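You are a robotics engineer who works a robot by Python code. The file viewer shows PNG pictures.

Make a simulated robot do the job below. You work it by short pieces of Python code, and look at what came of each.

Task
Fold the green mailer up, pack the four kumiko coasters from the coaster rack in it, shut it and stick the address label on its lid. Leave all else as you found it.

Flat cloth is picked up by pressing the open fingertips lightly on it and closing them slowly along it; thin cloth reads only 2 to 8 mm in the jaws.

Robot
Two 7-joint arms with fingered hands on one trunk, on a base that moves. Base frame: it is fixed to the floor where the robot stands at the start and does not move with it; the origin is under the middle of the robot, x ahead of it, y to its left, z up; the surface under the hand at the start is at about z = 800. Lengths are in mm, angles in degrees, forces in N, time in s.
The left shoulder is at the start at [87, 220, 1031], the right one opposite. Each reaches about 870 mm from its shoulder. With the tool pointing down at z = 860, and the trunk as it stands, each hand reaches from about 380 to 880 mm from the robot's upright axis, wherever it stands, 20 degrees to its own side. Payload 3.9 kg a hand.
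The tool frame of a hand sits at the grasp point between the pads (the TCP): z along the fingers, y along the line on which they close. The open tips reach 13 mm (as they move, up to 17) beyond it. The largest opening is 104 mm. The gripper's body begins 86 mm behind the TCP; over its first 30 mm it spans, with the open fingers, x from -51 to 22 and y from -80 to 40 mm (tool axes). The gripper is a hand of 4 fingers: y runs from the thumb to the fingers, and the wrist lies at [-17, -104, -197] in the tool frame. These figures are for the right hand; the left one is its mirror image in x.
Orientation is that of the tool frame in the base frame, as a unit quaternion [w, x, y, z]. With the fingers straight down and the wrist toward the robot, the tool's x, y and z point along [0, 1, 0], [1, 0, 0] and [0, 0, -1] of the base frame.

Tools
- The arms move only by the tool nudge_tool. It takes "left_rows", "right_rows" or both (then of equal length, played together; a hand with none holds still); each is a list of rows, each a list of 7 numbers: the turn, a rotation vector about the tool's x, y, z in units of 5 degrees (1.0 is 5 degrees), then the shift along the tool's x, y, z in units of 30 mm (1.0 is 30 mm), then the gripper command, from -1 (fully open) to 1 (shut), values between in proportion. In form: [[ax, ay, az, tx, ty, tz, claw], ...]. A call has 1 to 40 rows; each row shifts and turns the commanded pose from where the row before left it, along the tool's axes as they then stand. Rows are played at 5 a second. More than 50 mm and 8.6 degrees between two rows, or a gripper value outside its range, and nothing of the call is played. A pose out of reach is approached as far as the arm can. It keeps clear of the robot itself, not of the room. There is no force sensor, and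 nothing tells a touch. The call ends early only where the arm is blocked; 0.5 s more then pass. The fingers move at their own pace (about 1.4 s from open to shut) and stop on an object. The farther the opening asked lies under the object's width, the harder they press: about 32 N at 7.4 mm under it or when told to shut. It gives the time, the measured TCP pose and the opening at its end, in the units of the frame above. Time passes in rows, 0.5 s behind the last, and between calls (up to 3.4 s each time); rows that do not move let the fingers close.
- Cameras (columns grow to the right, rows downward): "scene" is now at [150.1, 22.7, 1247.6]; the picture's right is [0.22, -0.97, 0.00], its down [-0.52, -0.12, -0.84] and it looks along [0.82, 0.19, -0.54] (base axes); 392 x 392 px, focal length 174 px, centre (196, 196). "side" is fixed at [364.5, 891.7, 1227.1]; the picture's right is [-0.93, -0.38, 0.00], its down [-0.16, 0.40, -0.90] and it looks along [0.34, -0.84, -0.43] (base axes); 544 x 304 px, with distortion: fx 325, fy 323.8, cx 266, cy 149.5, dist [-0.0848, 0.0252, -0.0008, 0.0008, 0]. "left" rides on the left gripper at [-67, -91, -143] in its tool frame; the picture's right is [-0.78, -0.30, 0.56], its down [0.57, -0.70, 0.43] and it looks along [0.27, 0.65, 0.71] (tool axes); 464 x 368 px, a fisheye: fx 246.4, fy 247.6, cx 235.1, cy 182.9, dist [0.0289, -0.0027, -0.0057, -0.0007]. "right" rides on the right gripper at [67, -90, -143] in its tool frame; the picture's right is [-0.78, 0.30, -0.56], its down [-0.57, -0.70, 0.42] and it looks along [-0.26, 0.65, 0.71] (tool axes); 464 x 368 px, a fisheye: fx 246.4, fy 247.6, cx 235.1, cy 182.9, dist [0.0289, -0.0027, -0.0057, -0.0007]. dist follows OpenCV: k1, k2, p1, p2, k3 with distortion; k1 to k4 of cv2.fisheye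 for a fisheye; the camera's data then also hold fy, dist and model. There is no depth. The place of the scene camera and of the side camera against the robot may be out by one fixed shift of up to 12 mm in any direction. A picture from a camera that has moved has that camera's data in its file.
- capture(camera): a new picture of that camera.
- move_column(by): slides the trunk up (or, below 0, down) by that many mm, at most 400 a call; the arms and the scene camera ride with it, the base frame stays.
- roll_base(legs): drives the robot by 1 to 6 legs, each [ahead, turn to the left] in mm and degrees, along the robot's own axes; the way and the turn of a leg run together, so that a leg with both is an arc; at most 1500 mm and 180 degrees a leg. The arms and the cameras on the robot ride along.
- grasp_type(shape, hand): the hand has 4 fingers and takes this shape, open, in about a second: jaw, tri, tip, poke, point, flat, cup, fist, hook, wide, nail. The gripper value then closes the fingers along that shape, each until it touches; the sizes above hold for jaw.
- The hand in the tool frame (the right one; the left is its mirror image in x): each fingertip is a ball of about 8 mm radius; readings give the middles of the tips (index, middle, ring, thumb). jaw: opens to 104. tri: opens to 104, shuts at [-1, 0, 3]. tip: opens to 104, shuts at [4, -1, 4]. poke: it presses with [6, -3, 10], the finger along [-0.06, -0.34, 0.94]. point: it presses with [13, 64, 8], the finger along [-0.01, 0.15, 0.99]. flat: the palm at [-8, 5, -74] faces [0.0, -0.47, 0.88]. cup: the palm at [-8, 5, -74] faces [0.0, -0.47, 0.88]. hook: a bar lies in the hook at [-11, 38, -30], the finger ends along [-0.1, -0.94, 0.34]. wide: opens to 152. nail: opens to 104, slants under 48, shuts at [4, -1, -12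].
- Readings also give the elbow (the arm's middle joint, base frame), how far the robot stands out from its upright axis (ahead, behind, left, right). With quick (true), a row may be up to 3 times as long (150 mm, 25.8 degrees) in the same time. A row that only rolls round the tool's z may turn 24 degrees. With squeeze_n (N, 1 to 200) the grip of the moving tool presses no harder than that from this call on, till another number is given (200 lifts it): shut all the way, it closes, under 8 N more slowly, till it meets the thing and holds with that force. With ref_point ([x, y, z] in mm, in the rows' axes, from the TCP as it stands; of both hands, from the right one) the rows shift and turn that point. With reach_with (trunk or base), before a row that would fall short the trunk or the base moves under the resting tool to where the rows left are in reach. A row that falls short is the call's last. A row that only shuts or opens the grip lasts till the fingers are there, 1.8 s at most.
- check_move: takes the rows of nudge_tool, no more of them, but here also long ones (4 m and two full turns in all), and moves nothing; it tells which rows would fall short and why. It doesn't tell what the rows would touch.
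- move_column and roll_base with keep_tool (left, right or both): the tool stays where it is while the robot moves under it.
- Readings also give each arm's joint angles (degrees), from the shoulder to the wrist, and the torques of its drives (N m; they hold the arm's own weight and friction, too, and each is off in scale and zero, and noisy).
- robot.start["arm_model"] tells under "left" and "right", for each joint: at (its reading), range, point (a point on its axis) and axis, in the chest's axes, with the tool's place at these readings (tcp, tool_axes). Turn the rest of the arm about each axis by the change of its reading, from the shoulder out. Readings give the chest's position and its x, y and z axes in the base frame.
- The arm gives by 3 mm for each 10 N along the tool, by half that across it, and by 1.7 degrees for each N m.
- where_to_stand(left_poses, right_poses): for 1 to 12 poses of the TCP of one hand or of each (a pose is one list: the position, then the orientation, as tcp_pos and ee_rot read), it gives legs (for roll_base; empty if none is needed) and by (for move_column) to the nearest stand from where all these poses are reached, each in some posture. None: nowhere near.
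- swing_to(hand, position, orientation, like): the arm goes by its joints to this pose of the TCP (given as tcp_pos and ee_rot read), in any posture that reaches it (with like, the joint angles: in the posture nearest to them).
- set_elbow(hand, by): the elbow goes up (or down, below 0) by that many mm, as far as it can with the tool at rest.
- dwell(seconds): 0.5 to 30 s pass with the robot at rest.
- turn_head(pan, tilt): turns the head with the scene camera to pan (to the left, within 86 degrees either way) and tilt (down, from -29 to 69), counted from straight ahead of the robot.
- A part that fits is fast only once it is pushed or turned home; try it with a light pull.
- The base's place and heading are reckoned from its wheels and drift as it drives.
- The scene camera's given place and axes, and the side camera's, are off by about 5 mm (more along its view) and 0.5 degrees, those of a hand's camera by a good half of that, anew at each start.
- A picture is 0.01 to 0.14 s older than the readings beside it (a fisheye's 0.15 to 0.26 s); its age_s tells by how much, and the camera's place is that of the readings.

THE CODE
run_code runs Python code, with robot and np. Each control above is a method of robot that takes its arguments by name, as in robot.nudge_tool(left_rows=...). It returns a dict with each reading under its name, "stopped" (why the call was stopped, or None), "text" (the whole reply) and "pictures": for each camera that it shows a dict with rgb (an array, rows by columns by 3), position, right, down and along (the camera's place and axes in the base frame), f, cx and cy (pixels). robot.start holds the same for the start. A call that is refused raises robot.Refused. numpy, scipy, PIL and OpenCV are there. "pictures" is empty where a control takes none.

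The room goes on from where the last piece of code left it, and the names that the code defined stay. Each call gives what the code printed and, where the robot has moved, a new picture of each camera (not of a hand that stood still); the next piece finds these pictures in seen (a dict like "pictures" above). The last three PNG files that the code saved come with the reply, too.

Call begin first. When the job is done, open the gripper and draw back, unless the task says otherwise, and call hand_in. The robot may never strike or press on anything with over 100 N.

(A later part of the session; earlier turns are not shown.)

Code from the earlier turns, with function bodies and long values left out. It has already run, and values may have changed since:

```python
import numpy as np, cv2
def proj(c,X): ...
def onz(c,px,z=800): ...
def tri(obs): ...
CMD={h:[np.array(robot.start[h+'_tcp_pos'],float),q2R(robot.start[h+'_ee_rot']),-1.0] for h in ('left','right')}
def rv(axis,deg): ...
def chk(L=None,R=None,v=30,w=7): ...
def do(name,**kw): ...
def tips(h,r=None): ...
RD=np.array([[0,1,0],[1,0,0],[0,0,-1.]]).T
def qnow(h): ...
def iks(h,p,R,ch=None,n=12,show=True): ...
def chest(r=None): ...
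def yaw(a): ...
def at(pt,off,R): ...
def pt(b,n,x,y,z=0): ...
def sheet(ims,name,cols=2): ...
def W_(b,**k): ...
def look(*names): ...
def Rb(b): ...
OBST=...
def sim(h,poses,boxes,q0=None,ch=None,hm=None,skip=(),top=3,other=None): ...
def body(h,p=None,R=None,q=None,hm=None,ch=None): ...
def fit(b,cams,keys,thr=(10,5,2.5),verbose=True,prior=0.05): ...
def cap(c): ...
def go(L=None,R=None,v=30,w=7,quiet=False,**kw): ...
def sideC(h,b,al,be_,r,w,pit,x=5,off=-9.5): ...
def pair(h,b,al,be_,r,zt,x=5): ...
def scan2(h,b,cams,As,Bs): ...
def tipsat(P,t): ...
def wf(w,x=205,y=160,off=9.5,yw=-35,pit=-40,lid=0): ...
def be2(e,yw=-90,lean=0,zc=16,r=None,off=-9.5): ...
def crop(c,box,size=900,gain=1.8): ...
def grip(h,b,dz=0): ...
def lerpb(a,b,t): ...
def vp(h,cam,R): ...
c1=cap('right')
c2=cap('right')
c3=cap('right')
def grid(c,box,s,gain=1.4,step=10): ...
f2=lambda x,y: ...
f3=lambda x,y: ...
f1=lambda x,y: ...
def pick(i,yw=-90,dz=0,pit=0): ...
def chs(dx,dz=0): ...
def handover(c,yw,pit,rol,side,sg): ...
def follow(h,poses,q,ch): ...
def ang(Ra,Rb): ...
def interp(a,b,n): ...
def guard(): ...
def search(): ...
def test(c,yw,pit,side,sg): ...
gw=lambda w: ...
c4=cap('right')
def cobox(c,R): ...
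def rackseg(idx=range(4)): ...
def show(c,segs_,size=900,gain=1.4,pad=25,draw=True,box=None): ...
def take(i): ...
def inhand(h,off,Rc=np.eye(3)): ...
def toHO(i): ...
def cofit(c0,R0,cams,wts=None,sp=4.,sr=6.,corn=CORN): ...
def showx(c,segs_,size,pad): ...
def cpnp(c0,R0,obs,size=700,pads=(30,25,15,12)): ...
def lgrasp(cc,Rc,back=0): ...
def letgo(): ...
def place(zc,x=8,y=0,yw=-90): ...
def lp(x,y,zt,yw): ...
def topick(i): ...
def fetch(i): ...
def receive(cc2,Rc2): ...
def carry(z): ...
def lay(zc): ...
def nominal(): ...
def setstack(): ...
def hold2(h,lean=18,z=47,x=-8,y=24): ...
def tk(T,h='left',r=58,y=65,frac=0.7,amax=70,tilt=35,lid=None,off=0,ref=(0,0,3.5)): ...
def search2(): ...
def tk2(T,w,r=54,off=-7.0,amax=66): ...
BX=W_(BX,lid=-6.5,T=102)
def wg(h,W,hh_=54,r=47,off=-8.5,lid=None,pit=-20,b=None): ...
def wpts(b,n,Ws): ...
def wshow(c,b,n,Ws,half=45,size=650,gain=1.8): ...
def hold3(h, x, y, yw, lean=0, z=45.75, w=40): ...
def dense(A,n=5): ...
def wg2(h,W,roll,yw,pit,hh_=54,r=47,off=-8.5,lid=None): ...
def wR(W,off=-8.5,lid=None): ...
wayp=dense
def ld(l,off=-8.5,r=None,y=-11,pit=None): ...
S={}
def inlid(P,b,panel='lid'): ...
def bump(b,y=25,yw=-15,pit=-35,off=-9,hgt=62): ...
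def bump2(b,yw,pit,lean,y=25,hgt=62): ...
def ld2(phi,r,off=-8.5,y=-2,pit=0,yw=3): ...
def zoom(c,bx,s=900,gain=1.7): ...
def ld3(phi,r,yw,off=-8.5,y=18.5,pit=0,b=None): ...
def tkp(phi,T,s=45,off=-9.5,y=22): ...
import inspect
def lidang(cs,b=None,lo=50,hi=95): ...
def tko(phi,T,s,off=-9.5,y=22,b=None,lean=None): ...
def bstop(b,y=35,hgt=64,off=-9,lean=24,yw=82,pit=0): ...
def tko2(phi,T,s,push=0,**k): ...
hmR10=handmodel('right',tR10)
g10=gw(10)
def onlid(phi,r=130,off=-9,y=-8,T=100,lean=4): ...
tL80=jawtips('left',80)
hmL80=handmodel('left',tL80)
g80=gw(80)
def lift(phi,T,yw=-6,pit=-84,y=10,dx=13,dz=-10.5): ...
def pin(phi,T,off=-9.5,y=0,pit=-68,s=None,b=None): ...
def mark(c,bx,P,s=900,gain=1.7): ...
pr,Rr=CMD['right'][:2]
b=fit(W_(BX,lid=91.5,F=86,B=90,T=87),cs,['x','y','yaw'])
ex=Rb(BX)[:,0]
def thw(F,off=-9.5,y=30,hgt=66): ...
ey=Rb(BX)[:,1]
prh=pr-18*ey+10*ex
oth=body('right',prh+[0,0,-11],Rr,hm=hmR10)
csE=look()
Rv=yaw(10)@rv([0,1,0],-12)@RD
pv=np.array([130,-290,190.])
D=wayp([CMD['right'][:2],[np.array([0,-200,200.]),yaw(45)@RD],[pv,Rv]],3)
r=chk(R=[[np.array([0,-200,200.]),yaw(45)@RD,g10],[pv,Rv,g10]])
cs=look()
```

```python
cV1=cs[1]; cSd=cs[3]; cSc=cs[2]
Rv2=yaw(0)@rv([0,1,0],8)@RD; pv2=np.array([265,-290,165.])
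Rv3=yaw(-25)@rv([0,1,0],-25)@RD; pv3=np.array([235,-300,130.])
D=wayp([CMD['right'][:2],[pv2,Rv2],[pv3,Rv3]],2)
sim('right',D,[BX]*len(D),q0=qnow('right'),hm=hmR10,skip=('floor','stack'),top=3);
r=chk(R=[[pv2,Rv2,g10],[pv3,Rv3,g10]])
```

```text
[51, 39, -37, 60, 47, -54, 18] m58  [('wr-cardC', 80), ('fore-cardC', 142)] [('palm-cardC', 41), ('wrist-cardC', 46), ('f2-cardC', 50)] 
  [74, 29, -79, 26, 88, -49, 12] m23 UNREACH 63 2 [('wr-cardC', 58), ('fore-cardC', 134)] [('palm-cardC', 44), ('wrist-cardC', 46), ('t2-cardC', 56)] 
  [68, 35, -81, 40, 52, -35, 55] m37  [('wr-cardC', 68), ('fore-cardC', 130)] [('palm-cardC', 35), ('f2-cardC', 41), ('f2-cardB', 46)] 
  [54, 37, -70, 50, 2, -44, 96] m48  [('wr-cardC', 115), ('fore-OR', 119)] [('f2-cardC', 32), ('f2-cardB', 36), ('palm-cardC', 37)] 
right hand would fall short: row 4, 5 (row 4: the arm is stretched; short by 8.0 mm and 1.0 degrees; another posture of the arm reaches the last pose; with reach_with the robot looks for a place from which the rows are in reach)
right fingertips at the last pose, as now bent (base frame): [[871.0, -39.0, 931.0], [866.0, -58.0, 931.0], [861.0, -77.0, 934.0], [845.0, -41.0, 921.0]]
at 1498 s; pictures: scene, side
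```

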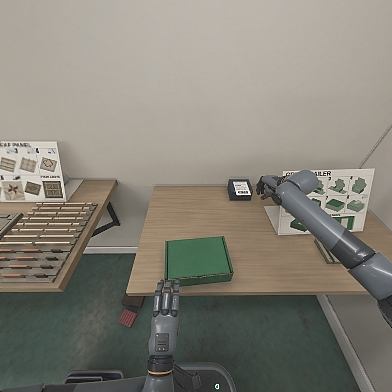

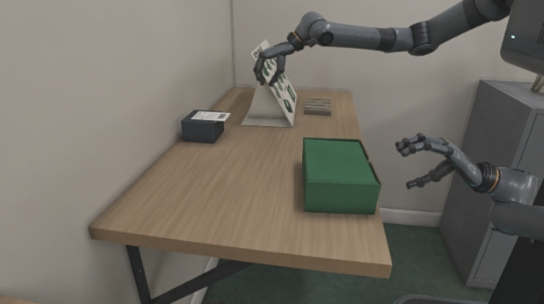

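```python
c=cSc
for n,px in (('red block',(127,320)),('brown',(131,300)),('bin far right',(120,372)),('bin far left',(68,372))):
    print(n,np.round(onz(c,px,-800 if 'bin' not in n else -700)))
for px in ((195,361),(160,372),(236,385)): print('base',np.round(onz(c,px,-600)),np.round(onz(c,px,-650)))
sheet([grid(cV1,(150,125,260,235),8),grid(cSd,(175,100,240,148),13),grid(cSc,(220,170,265,208),18)],'a.png',2)
print(S['last']['stands out'],chest()[0])
```

```text
red block [-113.  482. -800.]
brown [  16.  489. -800.]
bin far right [-378.  418. -700.]
bin far left [-378.  710. -700.]
base [-341.   -5. -600.] [-337.   -5. -650.]
base [-383.  178. -600.] [-380.  185. -650.]
base [-429. -212. -600.] [-428. -220. -650.]
[758.0, 244.0, 449.0, 497.0] [-577.28220963    3.45145672  476.6       ]
at 1498 s; pictures: a.png
```

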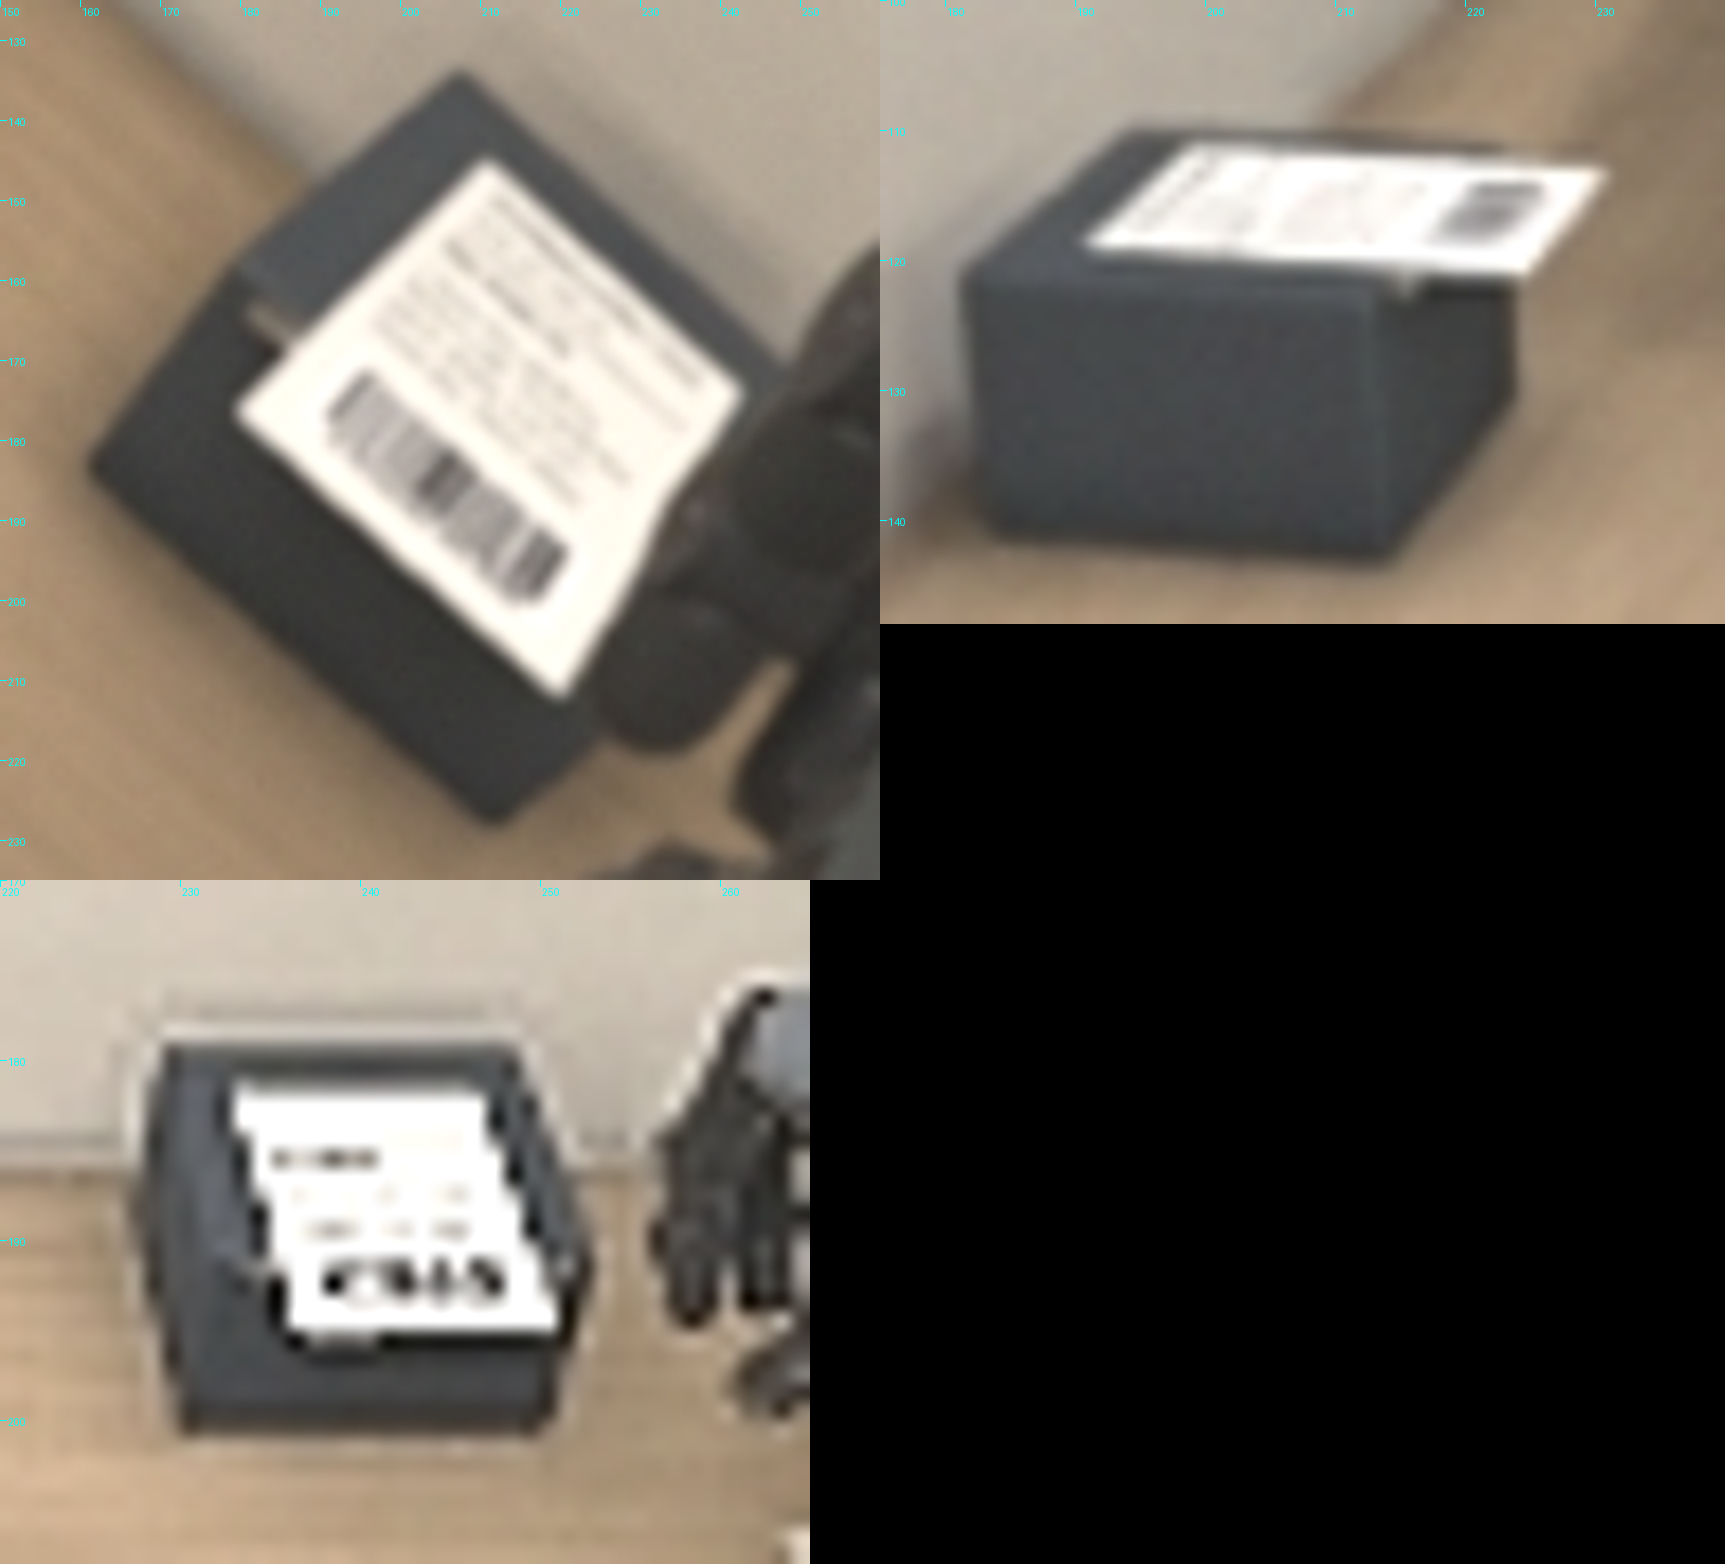

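```python
import inspect
print(OBST)
cs=look()
sheet([zoom(c,(0,0,c['rgb'].shape[1],c['rgb'].shape[0]),(700,560)) if False else __import__('PIL.Image').Image.fromarray(c['rgb']) for c in cs],'all.png',2)
```

```text
{'table': ((-200, -945, -35), (420, 252, 0)), 'table2': ((-200, 512, -35), (420, 2500, 0)), 'strips': ((-165, 535, 0), (340, 900, 35)), 'card2': ((330, 700, 0), (420, 1100, 330)), 'rack': ((-92, -725, 0), (25, -550, 20)), 'disp': ((290, -335, 0), (415, -200, 85)), 'wall': ((435, -3000, -800), (600, 3000, 2000)), 'cardA': ((52, -860, 0), (260, -385, 90)), 'cardB': ((105, -860, 90), (260, -385, 180)), 'cardC': ((160, -860, 180), (260, -380, 275)), 'wallR': ((-3000, -1300, -800), (600, -955, 2000)), 'stack': ((np.float64(-121.0), np.float64(-58.0), 2), (np.float64(-29.0), np.float64(34.0), 39))}
at 1499 s; pictures: scene, side, all.png
```

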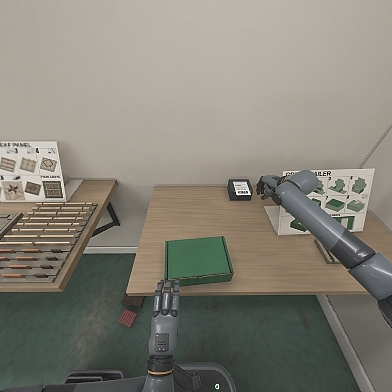

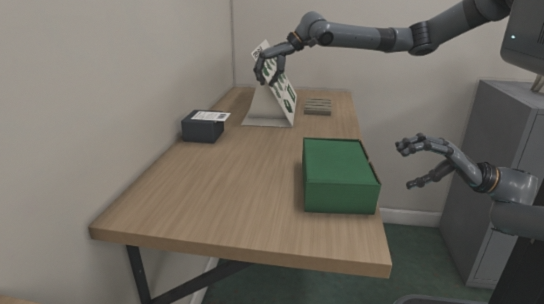

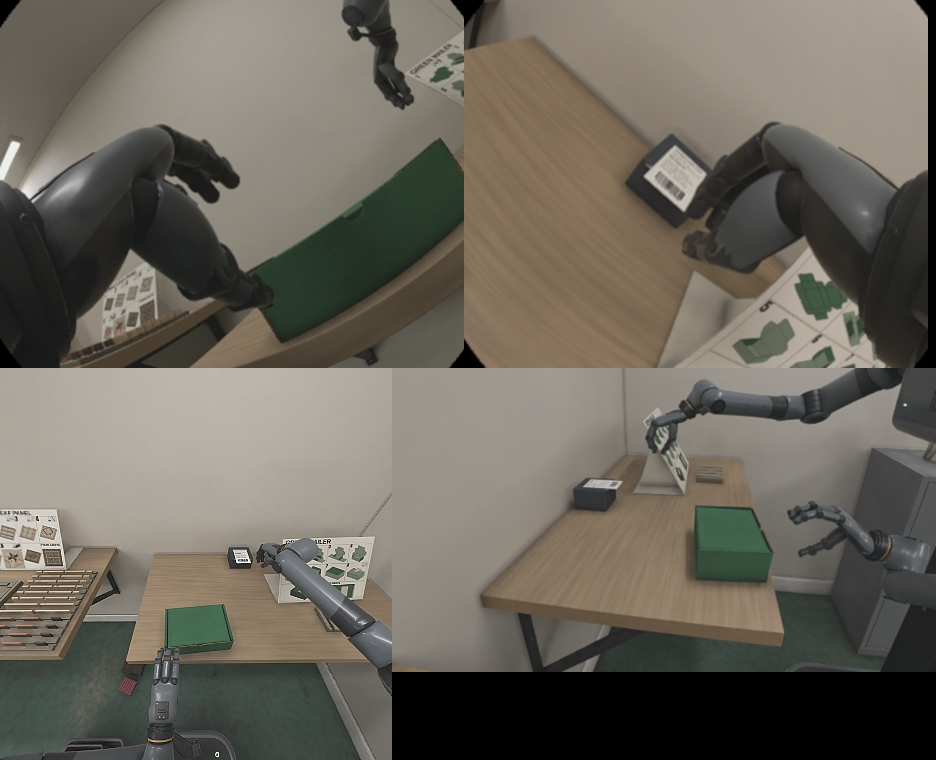

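```python
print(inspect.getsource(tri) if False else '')
C={'FL':((211,144.5),(190.5,118.7),(233,181.3)),'FR':((243.3,173.7),(199,111),(246.8,181.5)),'NL':((179.3,176.2),(224.7,121.2),(236,195)),'NR':((220.3,212.7),(231.2,112.7),(251.2,195))}
LP={}
for k,(a,b,c) in C.items():
    o=[(cV1,np.array(a)-.5),(cSd,np.array(b)-.5),(cSc,np.array(c)-.5)]
    print(k,tri(o),tri(o[:2]))
for k,(a,b) in {'tFL':((207.7,133.3),(181.2,120.5)),'tNL':((179,158.5),(212.3,122.7)),'bNL':((161,183),(214,143.5)),'bNR':((212,228.5),(224,131))}.items():
    print(k,tri([(cV1,np.array(a)-.5),(cSd,np.array(b)-.5)]))
z=zoom(cs[1],(150,120,270,240),900,1.5)
print(type(z))
z.save('z.png')
```

```text
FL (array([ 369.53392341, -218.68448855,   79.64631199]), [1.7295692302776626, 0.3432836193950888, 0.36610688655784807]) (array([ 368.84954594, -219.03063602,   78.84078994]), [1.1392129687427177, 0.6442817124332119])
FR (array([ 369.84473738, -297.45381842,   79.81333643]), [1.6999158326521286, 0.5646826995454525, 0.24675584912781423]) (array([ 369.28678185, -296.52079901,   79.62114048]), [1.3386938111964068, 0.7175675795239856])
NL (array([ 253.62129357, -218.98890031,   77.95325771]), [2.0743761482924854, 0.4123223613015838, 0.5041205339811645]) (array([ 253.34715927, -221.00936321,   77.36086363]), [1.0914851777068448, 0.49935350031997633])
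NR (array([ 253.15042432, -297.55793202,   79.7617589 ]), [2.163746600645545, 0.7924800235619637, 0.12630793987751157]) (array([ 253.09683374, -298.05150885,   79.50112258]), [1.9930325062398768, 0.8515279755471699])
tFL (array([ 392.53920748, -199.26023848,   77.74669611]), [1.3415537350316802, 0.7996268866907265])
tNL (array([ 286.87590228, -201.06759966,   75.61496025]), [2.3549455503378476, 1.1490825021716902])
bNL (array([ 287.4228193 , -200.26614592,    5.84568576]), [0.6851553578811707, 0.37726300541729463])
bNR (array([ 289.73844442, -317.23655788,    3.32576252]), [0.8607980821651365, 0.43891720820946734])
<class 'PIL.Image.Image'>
at 1499 s; pictures: z.png
```

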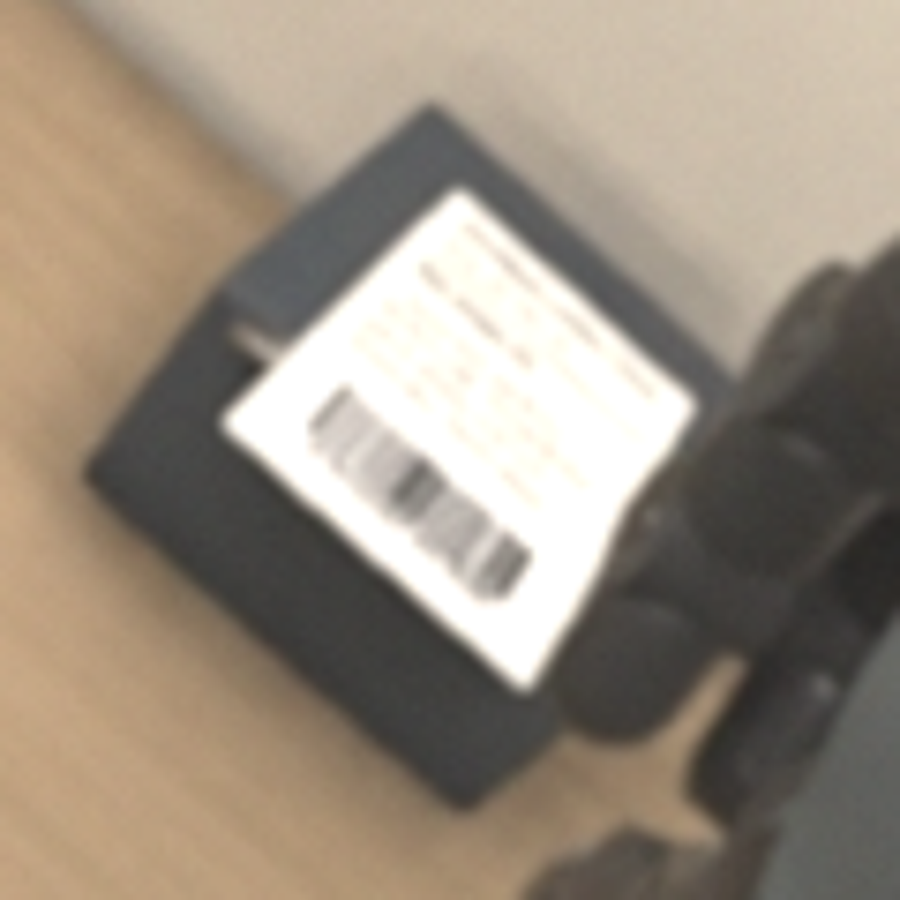

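```python
for k,v in list(globals().items()):
    if isinstance(v,dict) and 'rgb' in v and 'position' in v:
        p=np.array(v['position']); 
        if v['rgb'].shape[1]==464 and p[1]<-300: print(k,p.round(0),np.round(v['along'],2))
import os,glob
print(sorted(glob.glob('*.png'))[:200])
```

```text
cr [ 473. -371. 1154.] [ 0.94 -0.28 -0.2 ]
c2 [-256. -609.  248.] [ 0.66 -0.54 -0.52]
c1 [-265. -483.  260.] [ 0.79 -0.33 -0.53]
c3 [-314. -690.  186.] [ 0.81 -0.49 -0.33]
c4 [-185. -514.  367.] [ 0.39 -0.42 -0.82]
c5 [  45. -473.  334.] [-0.26 -0.64 -0.72]
c6 [  44. -611.  332.] [-0.26 -0.64 -0.72]
['a.png', 'all.png', 'b.png', 'c.png', 'z.png']
at 1499 s; pictures: none, as the robot has not moved
```

```python
from PIL import Image
sheet([Image.fromarray(c['rgb']).resize((928,736),Image.LANCZOS) for c in (c1,c2,c3,c4)],'a.png',2)
```

```text
at 1499 s; pictures: a.png
```

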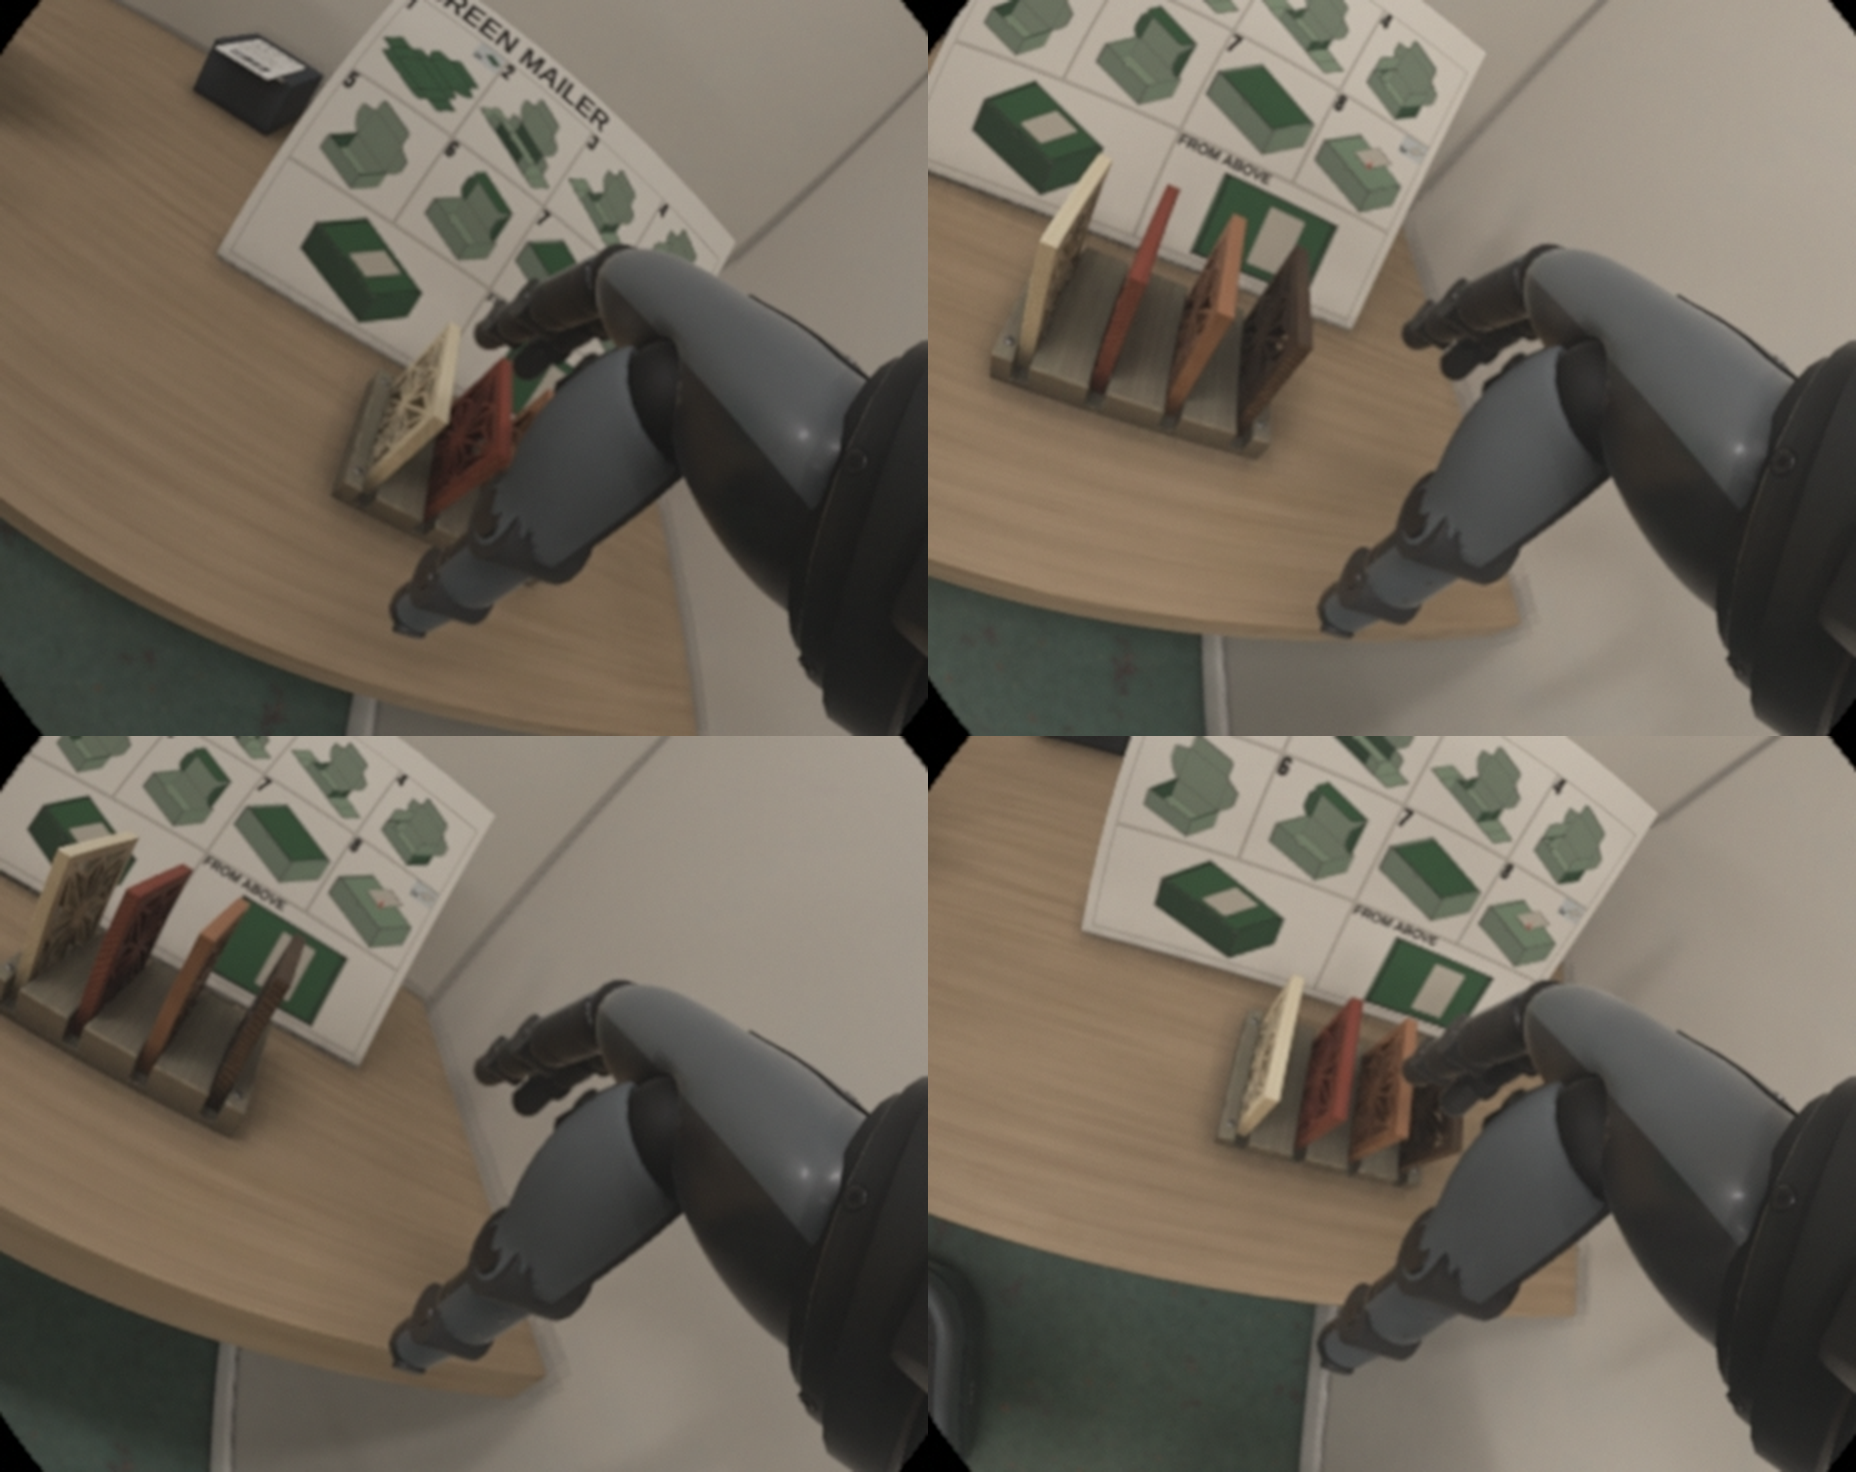

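```python
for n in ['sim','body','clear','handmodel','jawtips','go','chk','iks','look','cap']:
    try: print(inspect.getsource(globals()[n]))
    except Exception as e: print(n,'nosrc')
print(type(hmR10), getattr(hmR10,'shape',None), len(hmR10))
print(hmR10[:3] if not isinstance(hmR10,dict) else list(hmR10)[:5])
b=body('right',CMD['right'][0],CMD['right'][1],hm=hmR10); print(type(b),len(b)); print(b if len(b)<4 else b[:3])
print(CMD)
```

```text
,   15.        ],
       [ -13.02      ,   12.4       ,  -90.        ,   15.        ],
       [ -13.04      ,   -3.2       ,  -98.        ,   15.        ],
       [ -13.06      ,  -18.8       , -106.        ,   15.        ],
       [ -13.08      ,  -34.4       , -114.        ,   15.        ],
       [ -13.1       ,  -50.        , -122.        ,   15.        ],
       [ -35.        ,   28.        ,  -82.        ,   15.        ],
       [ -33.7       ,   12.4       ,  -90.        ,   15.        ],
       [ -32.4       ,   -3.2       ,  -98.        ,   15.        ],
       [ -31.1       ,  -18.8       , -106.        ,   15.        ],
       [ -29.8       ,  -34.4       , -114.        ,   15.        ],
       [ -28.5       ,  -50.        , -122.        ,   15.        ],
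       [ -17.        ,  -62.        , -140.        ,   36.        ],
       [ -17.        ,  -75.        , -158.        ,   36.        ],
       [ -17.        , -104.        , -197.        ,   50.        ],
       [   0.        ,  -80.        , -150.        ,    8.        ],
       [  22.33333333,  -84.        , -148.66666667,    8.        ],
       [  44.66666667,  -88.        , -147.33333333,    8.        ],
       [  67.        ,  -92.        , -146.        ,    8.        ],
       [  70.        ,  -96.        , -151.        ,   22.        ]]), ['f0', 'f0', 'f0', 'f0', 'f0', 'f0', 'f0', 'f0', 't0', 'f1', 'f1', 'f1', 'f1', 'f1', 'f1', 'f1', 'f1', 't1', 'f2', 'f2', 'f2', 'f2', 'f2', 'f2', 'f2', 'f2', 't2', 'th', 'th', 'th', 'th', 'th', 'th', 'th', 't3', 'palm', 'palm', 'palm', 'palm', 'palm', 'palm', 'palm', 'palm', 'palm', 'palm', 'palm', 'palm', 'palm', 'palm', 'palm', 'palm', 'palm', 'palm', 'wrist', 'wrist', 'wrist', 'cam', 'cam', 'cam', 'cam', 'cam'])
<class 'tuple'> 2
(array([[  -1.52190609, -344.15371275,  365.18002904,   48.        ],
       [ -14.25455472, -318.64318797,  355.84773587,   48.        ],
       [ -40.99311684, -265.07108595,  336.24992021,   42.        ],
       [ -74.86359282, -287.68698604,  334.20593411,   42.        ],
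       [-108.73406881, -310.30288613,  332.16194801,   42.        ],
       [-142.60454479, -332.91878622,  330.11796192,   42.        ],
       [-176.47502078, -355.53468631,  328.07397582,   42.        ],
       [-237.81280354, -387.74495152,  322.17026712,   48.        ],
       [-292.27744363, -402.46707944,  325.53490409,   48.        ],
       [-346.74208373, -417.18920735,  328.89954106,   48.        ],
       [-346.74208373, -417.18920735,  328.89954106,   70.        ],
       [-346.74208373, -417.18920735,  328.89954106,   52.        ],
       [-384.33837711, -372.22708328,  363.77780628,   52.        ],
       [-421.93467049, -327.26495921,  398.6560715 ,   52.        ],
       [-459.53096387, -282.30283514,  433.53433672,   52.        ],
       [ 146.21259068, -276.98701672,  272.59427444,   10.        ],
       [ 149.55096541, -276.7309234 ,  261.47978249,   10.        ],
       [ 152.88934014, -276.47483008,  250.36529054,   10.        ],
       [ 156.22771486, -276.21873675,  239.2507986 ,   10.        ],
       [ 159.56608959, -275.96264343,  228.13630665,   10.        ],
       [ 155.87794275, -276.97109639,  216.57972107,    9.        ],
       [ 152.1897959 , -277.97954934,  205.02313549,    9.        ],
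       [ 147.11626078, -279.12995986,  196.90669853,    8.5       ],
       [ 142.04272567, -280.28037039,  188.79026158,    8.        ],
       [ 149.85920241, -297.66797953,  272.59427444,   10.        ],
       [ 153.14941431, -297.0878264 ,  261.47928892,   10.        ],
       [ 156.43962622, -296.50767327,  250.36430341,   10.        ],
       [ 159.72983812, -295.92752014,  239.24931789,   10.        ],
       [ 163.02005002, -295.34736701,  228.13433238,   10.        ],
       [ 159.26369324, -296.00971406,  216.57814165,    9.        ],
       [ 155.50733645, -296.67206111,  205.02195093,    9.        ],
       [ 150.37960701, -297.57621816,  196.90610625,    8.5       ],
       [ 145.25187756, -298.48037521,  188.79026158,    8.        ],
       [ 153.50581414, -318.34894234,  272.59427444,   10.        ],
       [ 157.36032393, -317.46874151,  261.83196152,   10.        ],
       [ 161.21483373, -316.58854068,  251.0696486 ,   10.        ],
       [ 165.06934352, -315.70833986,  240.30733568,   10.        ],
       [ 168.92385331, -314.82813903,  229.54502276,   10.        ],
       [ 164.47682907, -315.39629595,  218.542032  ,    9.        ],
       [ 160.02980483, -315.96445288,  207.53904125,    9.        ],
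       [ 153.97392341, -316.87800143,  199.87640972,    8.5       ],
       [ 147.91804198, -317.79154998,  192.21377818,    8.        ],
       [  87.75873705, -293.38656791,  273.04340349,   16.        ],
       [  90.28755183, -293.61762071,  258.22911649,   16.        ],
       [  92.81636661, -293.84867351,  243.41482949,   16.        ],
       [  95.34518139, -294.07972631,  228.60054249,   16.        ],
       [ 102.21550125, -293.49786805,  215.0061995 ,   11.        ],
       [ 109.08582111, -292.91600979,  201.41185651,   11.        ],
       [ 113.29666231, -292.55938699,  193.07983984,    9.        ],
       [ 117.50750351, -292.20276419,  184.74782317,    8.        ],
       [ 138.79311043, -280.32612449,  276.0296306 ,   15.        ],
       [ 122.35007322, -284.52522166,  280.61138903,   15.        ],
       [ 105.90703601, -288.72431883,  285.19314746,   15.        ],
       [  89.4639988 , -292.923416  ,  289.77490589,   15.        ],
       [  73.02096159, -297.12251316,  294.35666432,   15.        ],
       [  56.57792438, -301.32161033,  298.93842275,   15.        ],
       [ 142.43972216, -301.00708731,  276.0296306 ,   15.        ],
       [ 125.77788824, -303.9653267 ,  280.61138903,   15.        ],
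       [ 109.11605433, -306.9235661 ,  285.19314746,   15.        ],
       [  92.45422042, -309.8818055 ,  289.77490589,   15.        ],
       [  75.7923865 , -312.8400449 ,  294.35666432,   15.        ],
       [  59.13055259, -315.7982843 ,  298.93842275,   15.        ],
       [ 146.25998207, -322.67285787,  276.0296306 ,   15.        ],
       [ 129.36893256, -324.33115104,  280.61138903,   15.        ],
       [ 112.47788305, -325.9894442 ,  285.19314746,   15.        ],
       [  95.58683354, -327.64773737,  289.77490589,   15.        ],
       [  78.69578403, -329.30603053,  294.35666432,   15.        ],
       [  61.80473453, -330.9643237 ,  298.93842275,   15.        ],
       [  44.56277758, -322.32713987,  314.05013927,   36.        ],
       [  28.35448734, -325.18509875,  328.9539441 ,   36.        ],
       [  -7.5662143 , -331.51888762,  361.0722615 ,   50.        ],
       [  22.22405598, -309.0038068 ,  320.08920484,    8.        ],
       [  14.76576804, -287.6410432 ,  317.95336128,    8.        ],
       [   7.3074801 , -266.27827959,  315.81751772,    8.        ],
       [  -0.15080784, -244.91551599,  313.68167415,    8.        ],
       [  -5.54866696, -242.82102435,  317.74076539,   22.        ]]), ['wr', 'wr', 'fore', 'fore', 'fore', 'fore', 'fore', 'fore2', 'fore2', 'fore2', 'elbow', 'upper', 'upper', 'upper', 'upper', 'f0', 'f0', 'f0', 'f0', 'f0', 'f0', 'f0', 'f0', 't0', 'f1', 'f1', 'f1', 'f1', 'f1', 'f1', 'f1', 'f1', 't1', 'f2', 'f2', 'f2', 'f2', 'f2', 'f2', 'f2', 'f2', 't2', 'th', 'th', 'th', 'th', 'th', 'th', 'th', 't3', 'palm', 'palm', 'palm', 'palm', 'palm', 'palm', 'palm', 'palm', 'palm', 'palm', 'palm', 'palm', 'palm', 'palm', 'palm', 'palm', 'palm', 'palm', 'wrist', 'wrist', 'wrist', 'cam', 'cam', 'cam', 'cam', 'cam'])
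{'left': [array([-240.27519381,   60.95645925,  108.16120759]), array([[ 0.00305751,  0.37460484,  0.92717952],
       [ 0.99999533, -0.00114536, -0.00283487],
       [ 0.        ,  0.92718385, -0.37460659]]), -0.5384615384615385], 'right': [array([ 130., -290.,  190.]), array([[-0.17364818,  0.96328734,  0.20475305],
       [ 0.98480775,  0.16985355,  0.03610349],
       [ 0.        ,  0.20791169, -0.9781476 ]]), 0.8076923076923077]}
at 1499 s; pictures: none, as the robot has not moved
```

```python
cBL=tri([(c1,(109,127)),(c4,(77.5,97))]); cBR=tri([(c2,(212.5,164)),(c3,(180.5,164.5))]); cTR=tri([(c2,(279,26.5)),(c3,(247.5,40)),(c4,(365.5,38))])
print(cBL,cBR,cTR)
cu=(cBR[0]-cBL[0]); cu/=np.linalg.norm(cu); cw=cTR[0]-cBR[0]; cw-=cu*(cw@cu); cw/=np.linalg.norm(cw); cn=np.cross(cu,cw); print(cu,cw,cn)
camT=np.array([67,-90,-143.]); camA=np.array([-.26,.65,.71]); camRt=np.array([-.78,.30,-.56]); camD=np.array([-.57,-.70,.42])
Tg=cBR[0]-cu*90+cw*85
res=[]
for yw in range(-50,31,10):
  for pit in range(-50,31,10):
    for rl in (-20,0,20):
      R=yaw(yw)@rv([0,1,0],pit)@rv([1,0,0],rl)@RD
      for d in (150,170,190,220):
        for (u,v) in ((-.25,-.2),(-.4,-.1),(-.1,-.35),(-.45,-.3)):
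          dv=R@(camA+u*camRt+v*camD); dv/=np.linalg.norm(dv)
          cosn=-dv@cn
          if cosn<0.85: continue
          pc=Tg-dv*d; p=pc-R@camT
          P=p+hmR10[0][:,:3]@R.T; r=hmR10[0][:,3]
          dc=((P-cBL[0])@cn-r).min(); dz=(P[:,2]-r).min(); dw=(P[:,1]-r).min()+955
          if dc>30 and dz>50 and dw>50: res.append((d/cosn,yw,pit,rl,d,u,v,p.round(0),round(dc),round(dz)))
res.sort(key=lambda t:t[0])
for t in res[:15]: print(t)
```

```text
(array([  50.36945196, -394.40024583,    4.8275441 ]), [0.03495433976469197, 0.026828646407937678]) (array([  78.73312704, -813.64444674,    4.09294059]), [0.25951805132836775, 0.2865969824758739]) (array([ 231.04869237, -805.23878214,  264.46343605]), [0.3614370983724335, 0.5011693662230827, 0.9364810001172487])
[ 0.0674999  -0.99771775 -0.00174821] [0.50442888 0.03261491 0.86283705] [-0.86081082 -0.05912326  0.50547915]
(np.float64(175.25937384735676), -30, -20, -20, 150, -0.45, -0.3, array([  56., -810.,   79.]), 34, 65)
(np.float64(175.33464598835243), -30, -10, -20, 150, -0.45, -0.3, array([  57., -810.,   81.]), 30, 68)
(np.float64(184.1400184526169), -20, -20, -20, 170, -0.45, -0.3, array([  57., -812.,   90.]), 39, 75)
(np.float64(185.68924263099183), -20, -10, -20, 170, -0.45, -0.3, array([  59., -813.,   93.]), 35, 81)
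(np.float64(188.36770623236552), -20, -30, -20, 170, -0.45, -0.3, array([  55., -812.,   85.]), 40, 68)
(np.float64(190.84445911673325), 0, -20, -20, 190, -0.45, -0.3, array([  74., -826.,  100.]), 31, 85)
(np.float64(192.60192972561245), -20, -10, 0, 190, -0.45, -0.3, array([  49., -815.,   69.]), 34, 56)
(np.float64(193.83060613367047), 0, -30, -20, 190, -0.45, -0.3, array([  71., -826.,   92.]), 32, 75)
(np.float64(195.82502932526947), -10, -20, -20, 190, -0.45, -0.3, array([  57., -818.,  100.]), 45, 85)
(np.float64(197.5355826916174), -30, -10, 0, 190, -0.45, -0.3, array([  34., -802.,   69.]), 47, 56)
(np.float64(198.40597425147678), -10, -10, -20, 190, -0.45, -0.3, array([  61., -818.,  106.]), 40, 94)
(np.float64(198.62729036033767), -30, -20, -20, 170, -0.45, -0.3, array([  42., -801.,   90.]), 51, 75)
(np.float64(198.71259878679945), -30, -10, -20, 170, -0.45, -0.3, array([  44., -802.,   93.]), 48, 81)
(np.float64(198.94146811415632), -20, 0, 0, 190, -0.45, -0.3, array([  48., -815.,   74.]), 34, 62)
(np.float64(199.06869082681362), -20, -40, -20, 170, -0.45, -0.3, array([  54., -812.,   81.]), 40, 62)
at 1499 s; pictures: none, as the robot has not moved
```

```python
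Rv=yaw(-25)@rv([0,1,0],-25)@rv([1,0,0],-15)@RD
pv=np.array([25,-785,105.])
_=iks('right',pv,Rv)
R0=CMD['right'][1]
WP=[[CMD['right'][0],R0],[np.array([-20,-290,230.]),R0],[np.array([-70,-560,200.]),yaw(-15)@rv([0,1,0],-20)@RD],[np.array([-40,-740,140.]),Rv],[pv,Rv]]
r=chk(R=[[p,R,g10] for p,R in WP[1:]]); print(r['text'][:500])
ps=wayp(WP,4)
_=sim('right',ps,[BX]*len(ps),hm=hmR10,top=2)
```

```text
right [37, 52, -27, 18, 53, -5, 1] margin 16 elbow [-324. -418.  356.] wrist [-121. -679.  237.]
   right [49, 57, -92, 18, 128, 2, -16] margin 16 elbow [-310. -420.  382.] wrist [-121. -679.  237.]
every row is in reach
right fingertips at the last pose, as now bent (base frame): [[764.0, -558.0, 904.0], [757.0, -576.0, 908.0], [750.0, -593.0, 916.0], [737.0, -560.0, 895.0]]
every row is in reach
right fingertips at the last pose, as now bent (base frame): [[764.0, -558.0, 904.0], [757.0, -576.0, 908.0], [750.0, -593.0, 916.0], [737.0, -560.0, 895.0]]
  [24, 54, -26, 101, 38, -51, 28] m43  [('wr-cardC', 178), ('wr-cardB', 198)] [('f2-cardC', 61), ('palm-cardC', 63)] 
  [17, 59, -24, 110, 38, -52, 32] m33  [('wr-cardC', 215), ('wr-cardB', 229)] [('t2-cardB', 73), ('f2-cardB', 75)] 
  [10, 64, -20, 119, 37, -52, 36] m25  [('wr-cardC', 253), ('wr-cardB', 262)] [('f2-cardB', 97), ('t2-cardB', 98)] 
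  [2, 68, -14, 127, 37, -52, 38] m17  [('fore-OR', 274), ('fore-SR', 275)] [('f2-cardB', 126), ('t2-cardB', 129)] 
  [-11, 71, -5, 125, 35, -45, 41] m18  [('fore-OR', 288), ('fore-SR', 288)] [('f2-cardB', 118), ('f1-cardB', 120)] 
  [-20, 69, 4, 122, 34, -41, 40] m22  [('fore-table', 294), ('fore-OR', 308)] [('f0-cardB', 128), ('f1-cardB', 129)] 
  [-24, 62, 11, 117, 34, -39, 34] m27  [('fore-table', 286), ('wr-table', 308)] [('f0-cardB', 137), ('f1-cardB', 140)] 
  [-23, 55, 16, 111, 36, -39, 27] m33  [('fore-table', 280), ('wr-table', 297)] [('t0-cardA', 146), ('f0-cardB', 148)] 
  [-18, 51, 16, 103, 31, -39, 23] m41  [('fore-table', 260), ('fore-rack', 272)] [('t0-cardA', 130), ('f0-cardA', 133)] 
  [-12, 49, 15, 93, 26, -36, 21] m50  [('fore-table', 239), ('fore-rack', 242)] [('t0-cardA', 114), ('f0-cardA', 117)] 
  [-6, 47, 14, 83, 20, -33, 19] m60  [('fore-rack', 211), ('fore-table', 216)] [('t0-cardA', 98), ('f0-cardA', 101)] 
  [2, 46, 14, 70, 13, -27, 19] m67  [('fore-rack', 182), ('fore-table', 191)] [('t0-cardA', 84), ('f0-cardA', 85)] 
  [7, 46, 12, 62, 15, -24, 17] m59  [('fore-rack', 170), ('fore-table', 184)] [('t0-cardA', 65), ('f0-cardA', 67)] 
  [13, 47, 9, 52, 17, -21, 14] m50  [('fore-rack', 161), ('fore-cardA', 177)] [('t0-cardA', 47), ('f0-cardA', 49)] 
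  [21, 48, 4, 41, 21, -16, 10] m38  [('fore-rack', 154), ('fore-cardA', 159)] [('t0-cardA', 29), ('f0-cardA', 32)] 
  [37, 52, -24, 18, 53, -6, -2] m16  [('fore-cardA', 144), ('fore-cardB', 147)] [('t0-cardA', 11), ('f0-cardA', 17)]
at 1499 s; pictures: scene, side
```

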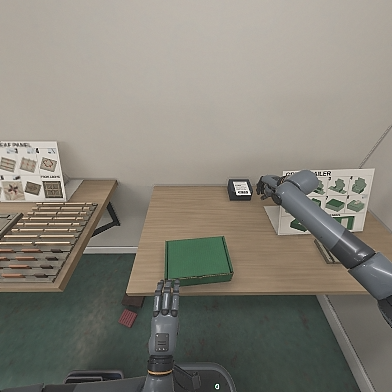

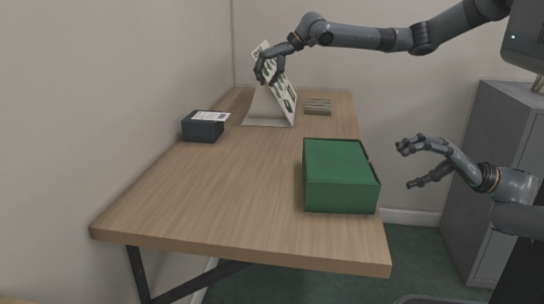

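```python
pv=np.array([12,-778,110.])
r=go(R=[[p,R,g10] for p,R in WP[1:-1]]+[[pv,Rv,g10]],v=30)
do('dwell',seconds=0.6)
cK=cap('right')
def cardrect(c,u0,u1,w0,w1,s=4):
    import cv2
    U,Wv=np.meshgrid(np.arange(u0,u1,1/s),np.arange(w1,w0,-1/s))
    P=cBR[0]+U[...,None]*cu+Wv[...,None]*cw
    px=proj(c,P.reshape(-1,3)).reshape(U.shape+(2,)).astype(np.float32)
    return Image.fromarray(cv2.remap(c['rgb'],px[...,0],px[...,1],cv2.INTER_CUBIC))
im=cardrect(cK,-240,10,-10,220,4); im.point(lambda v:min(255,int(v*1.3))).save('a.png')
```

```text
right p [  13.1 -776.2  107. ] err [ 1.1  1.8 -3. ] rot 0.4 w 11.1 q [24, 51, -7, 34, 24, -12, 17]
at 1505 s; pictures: scene, right, side, a.png
```

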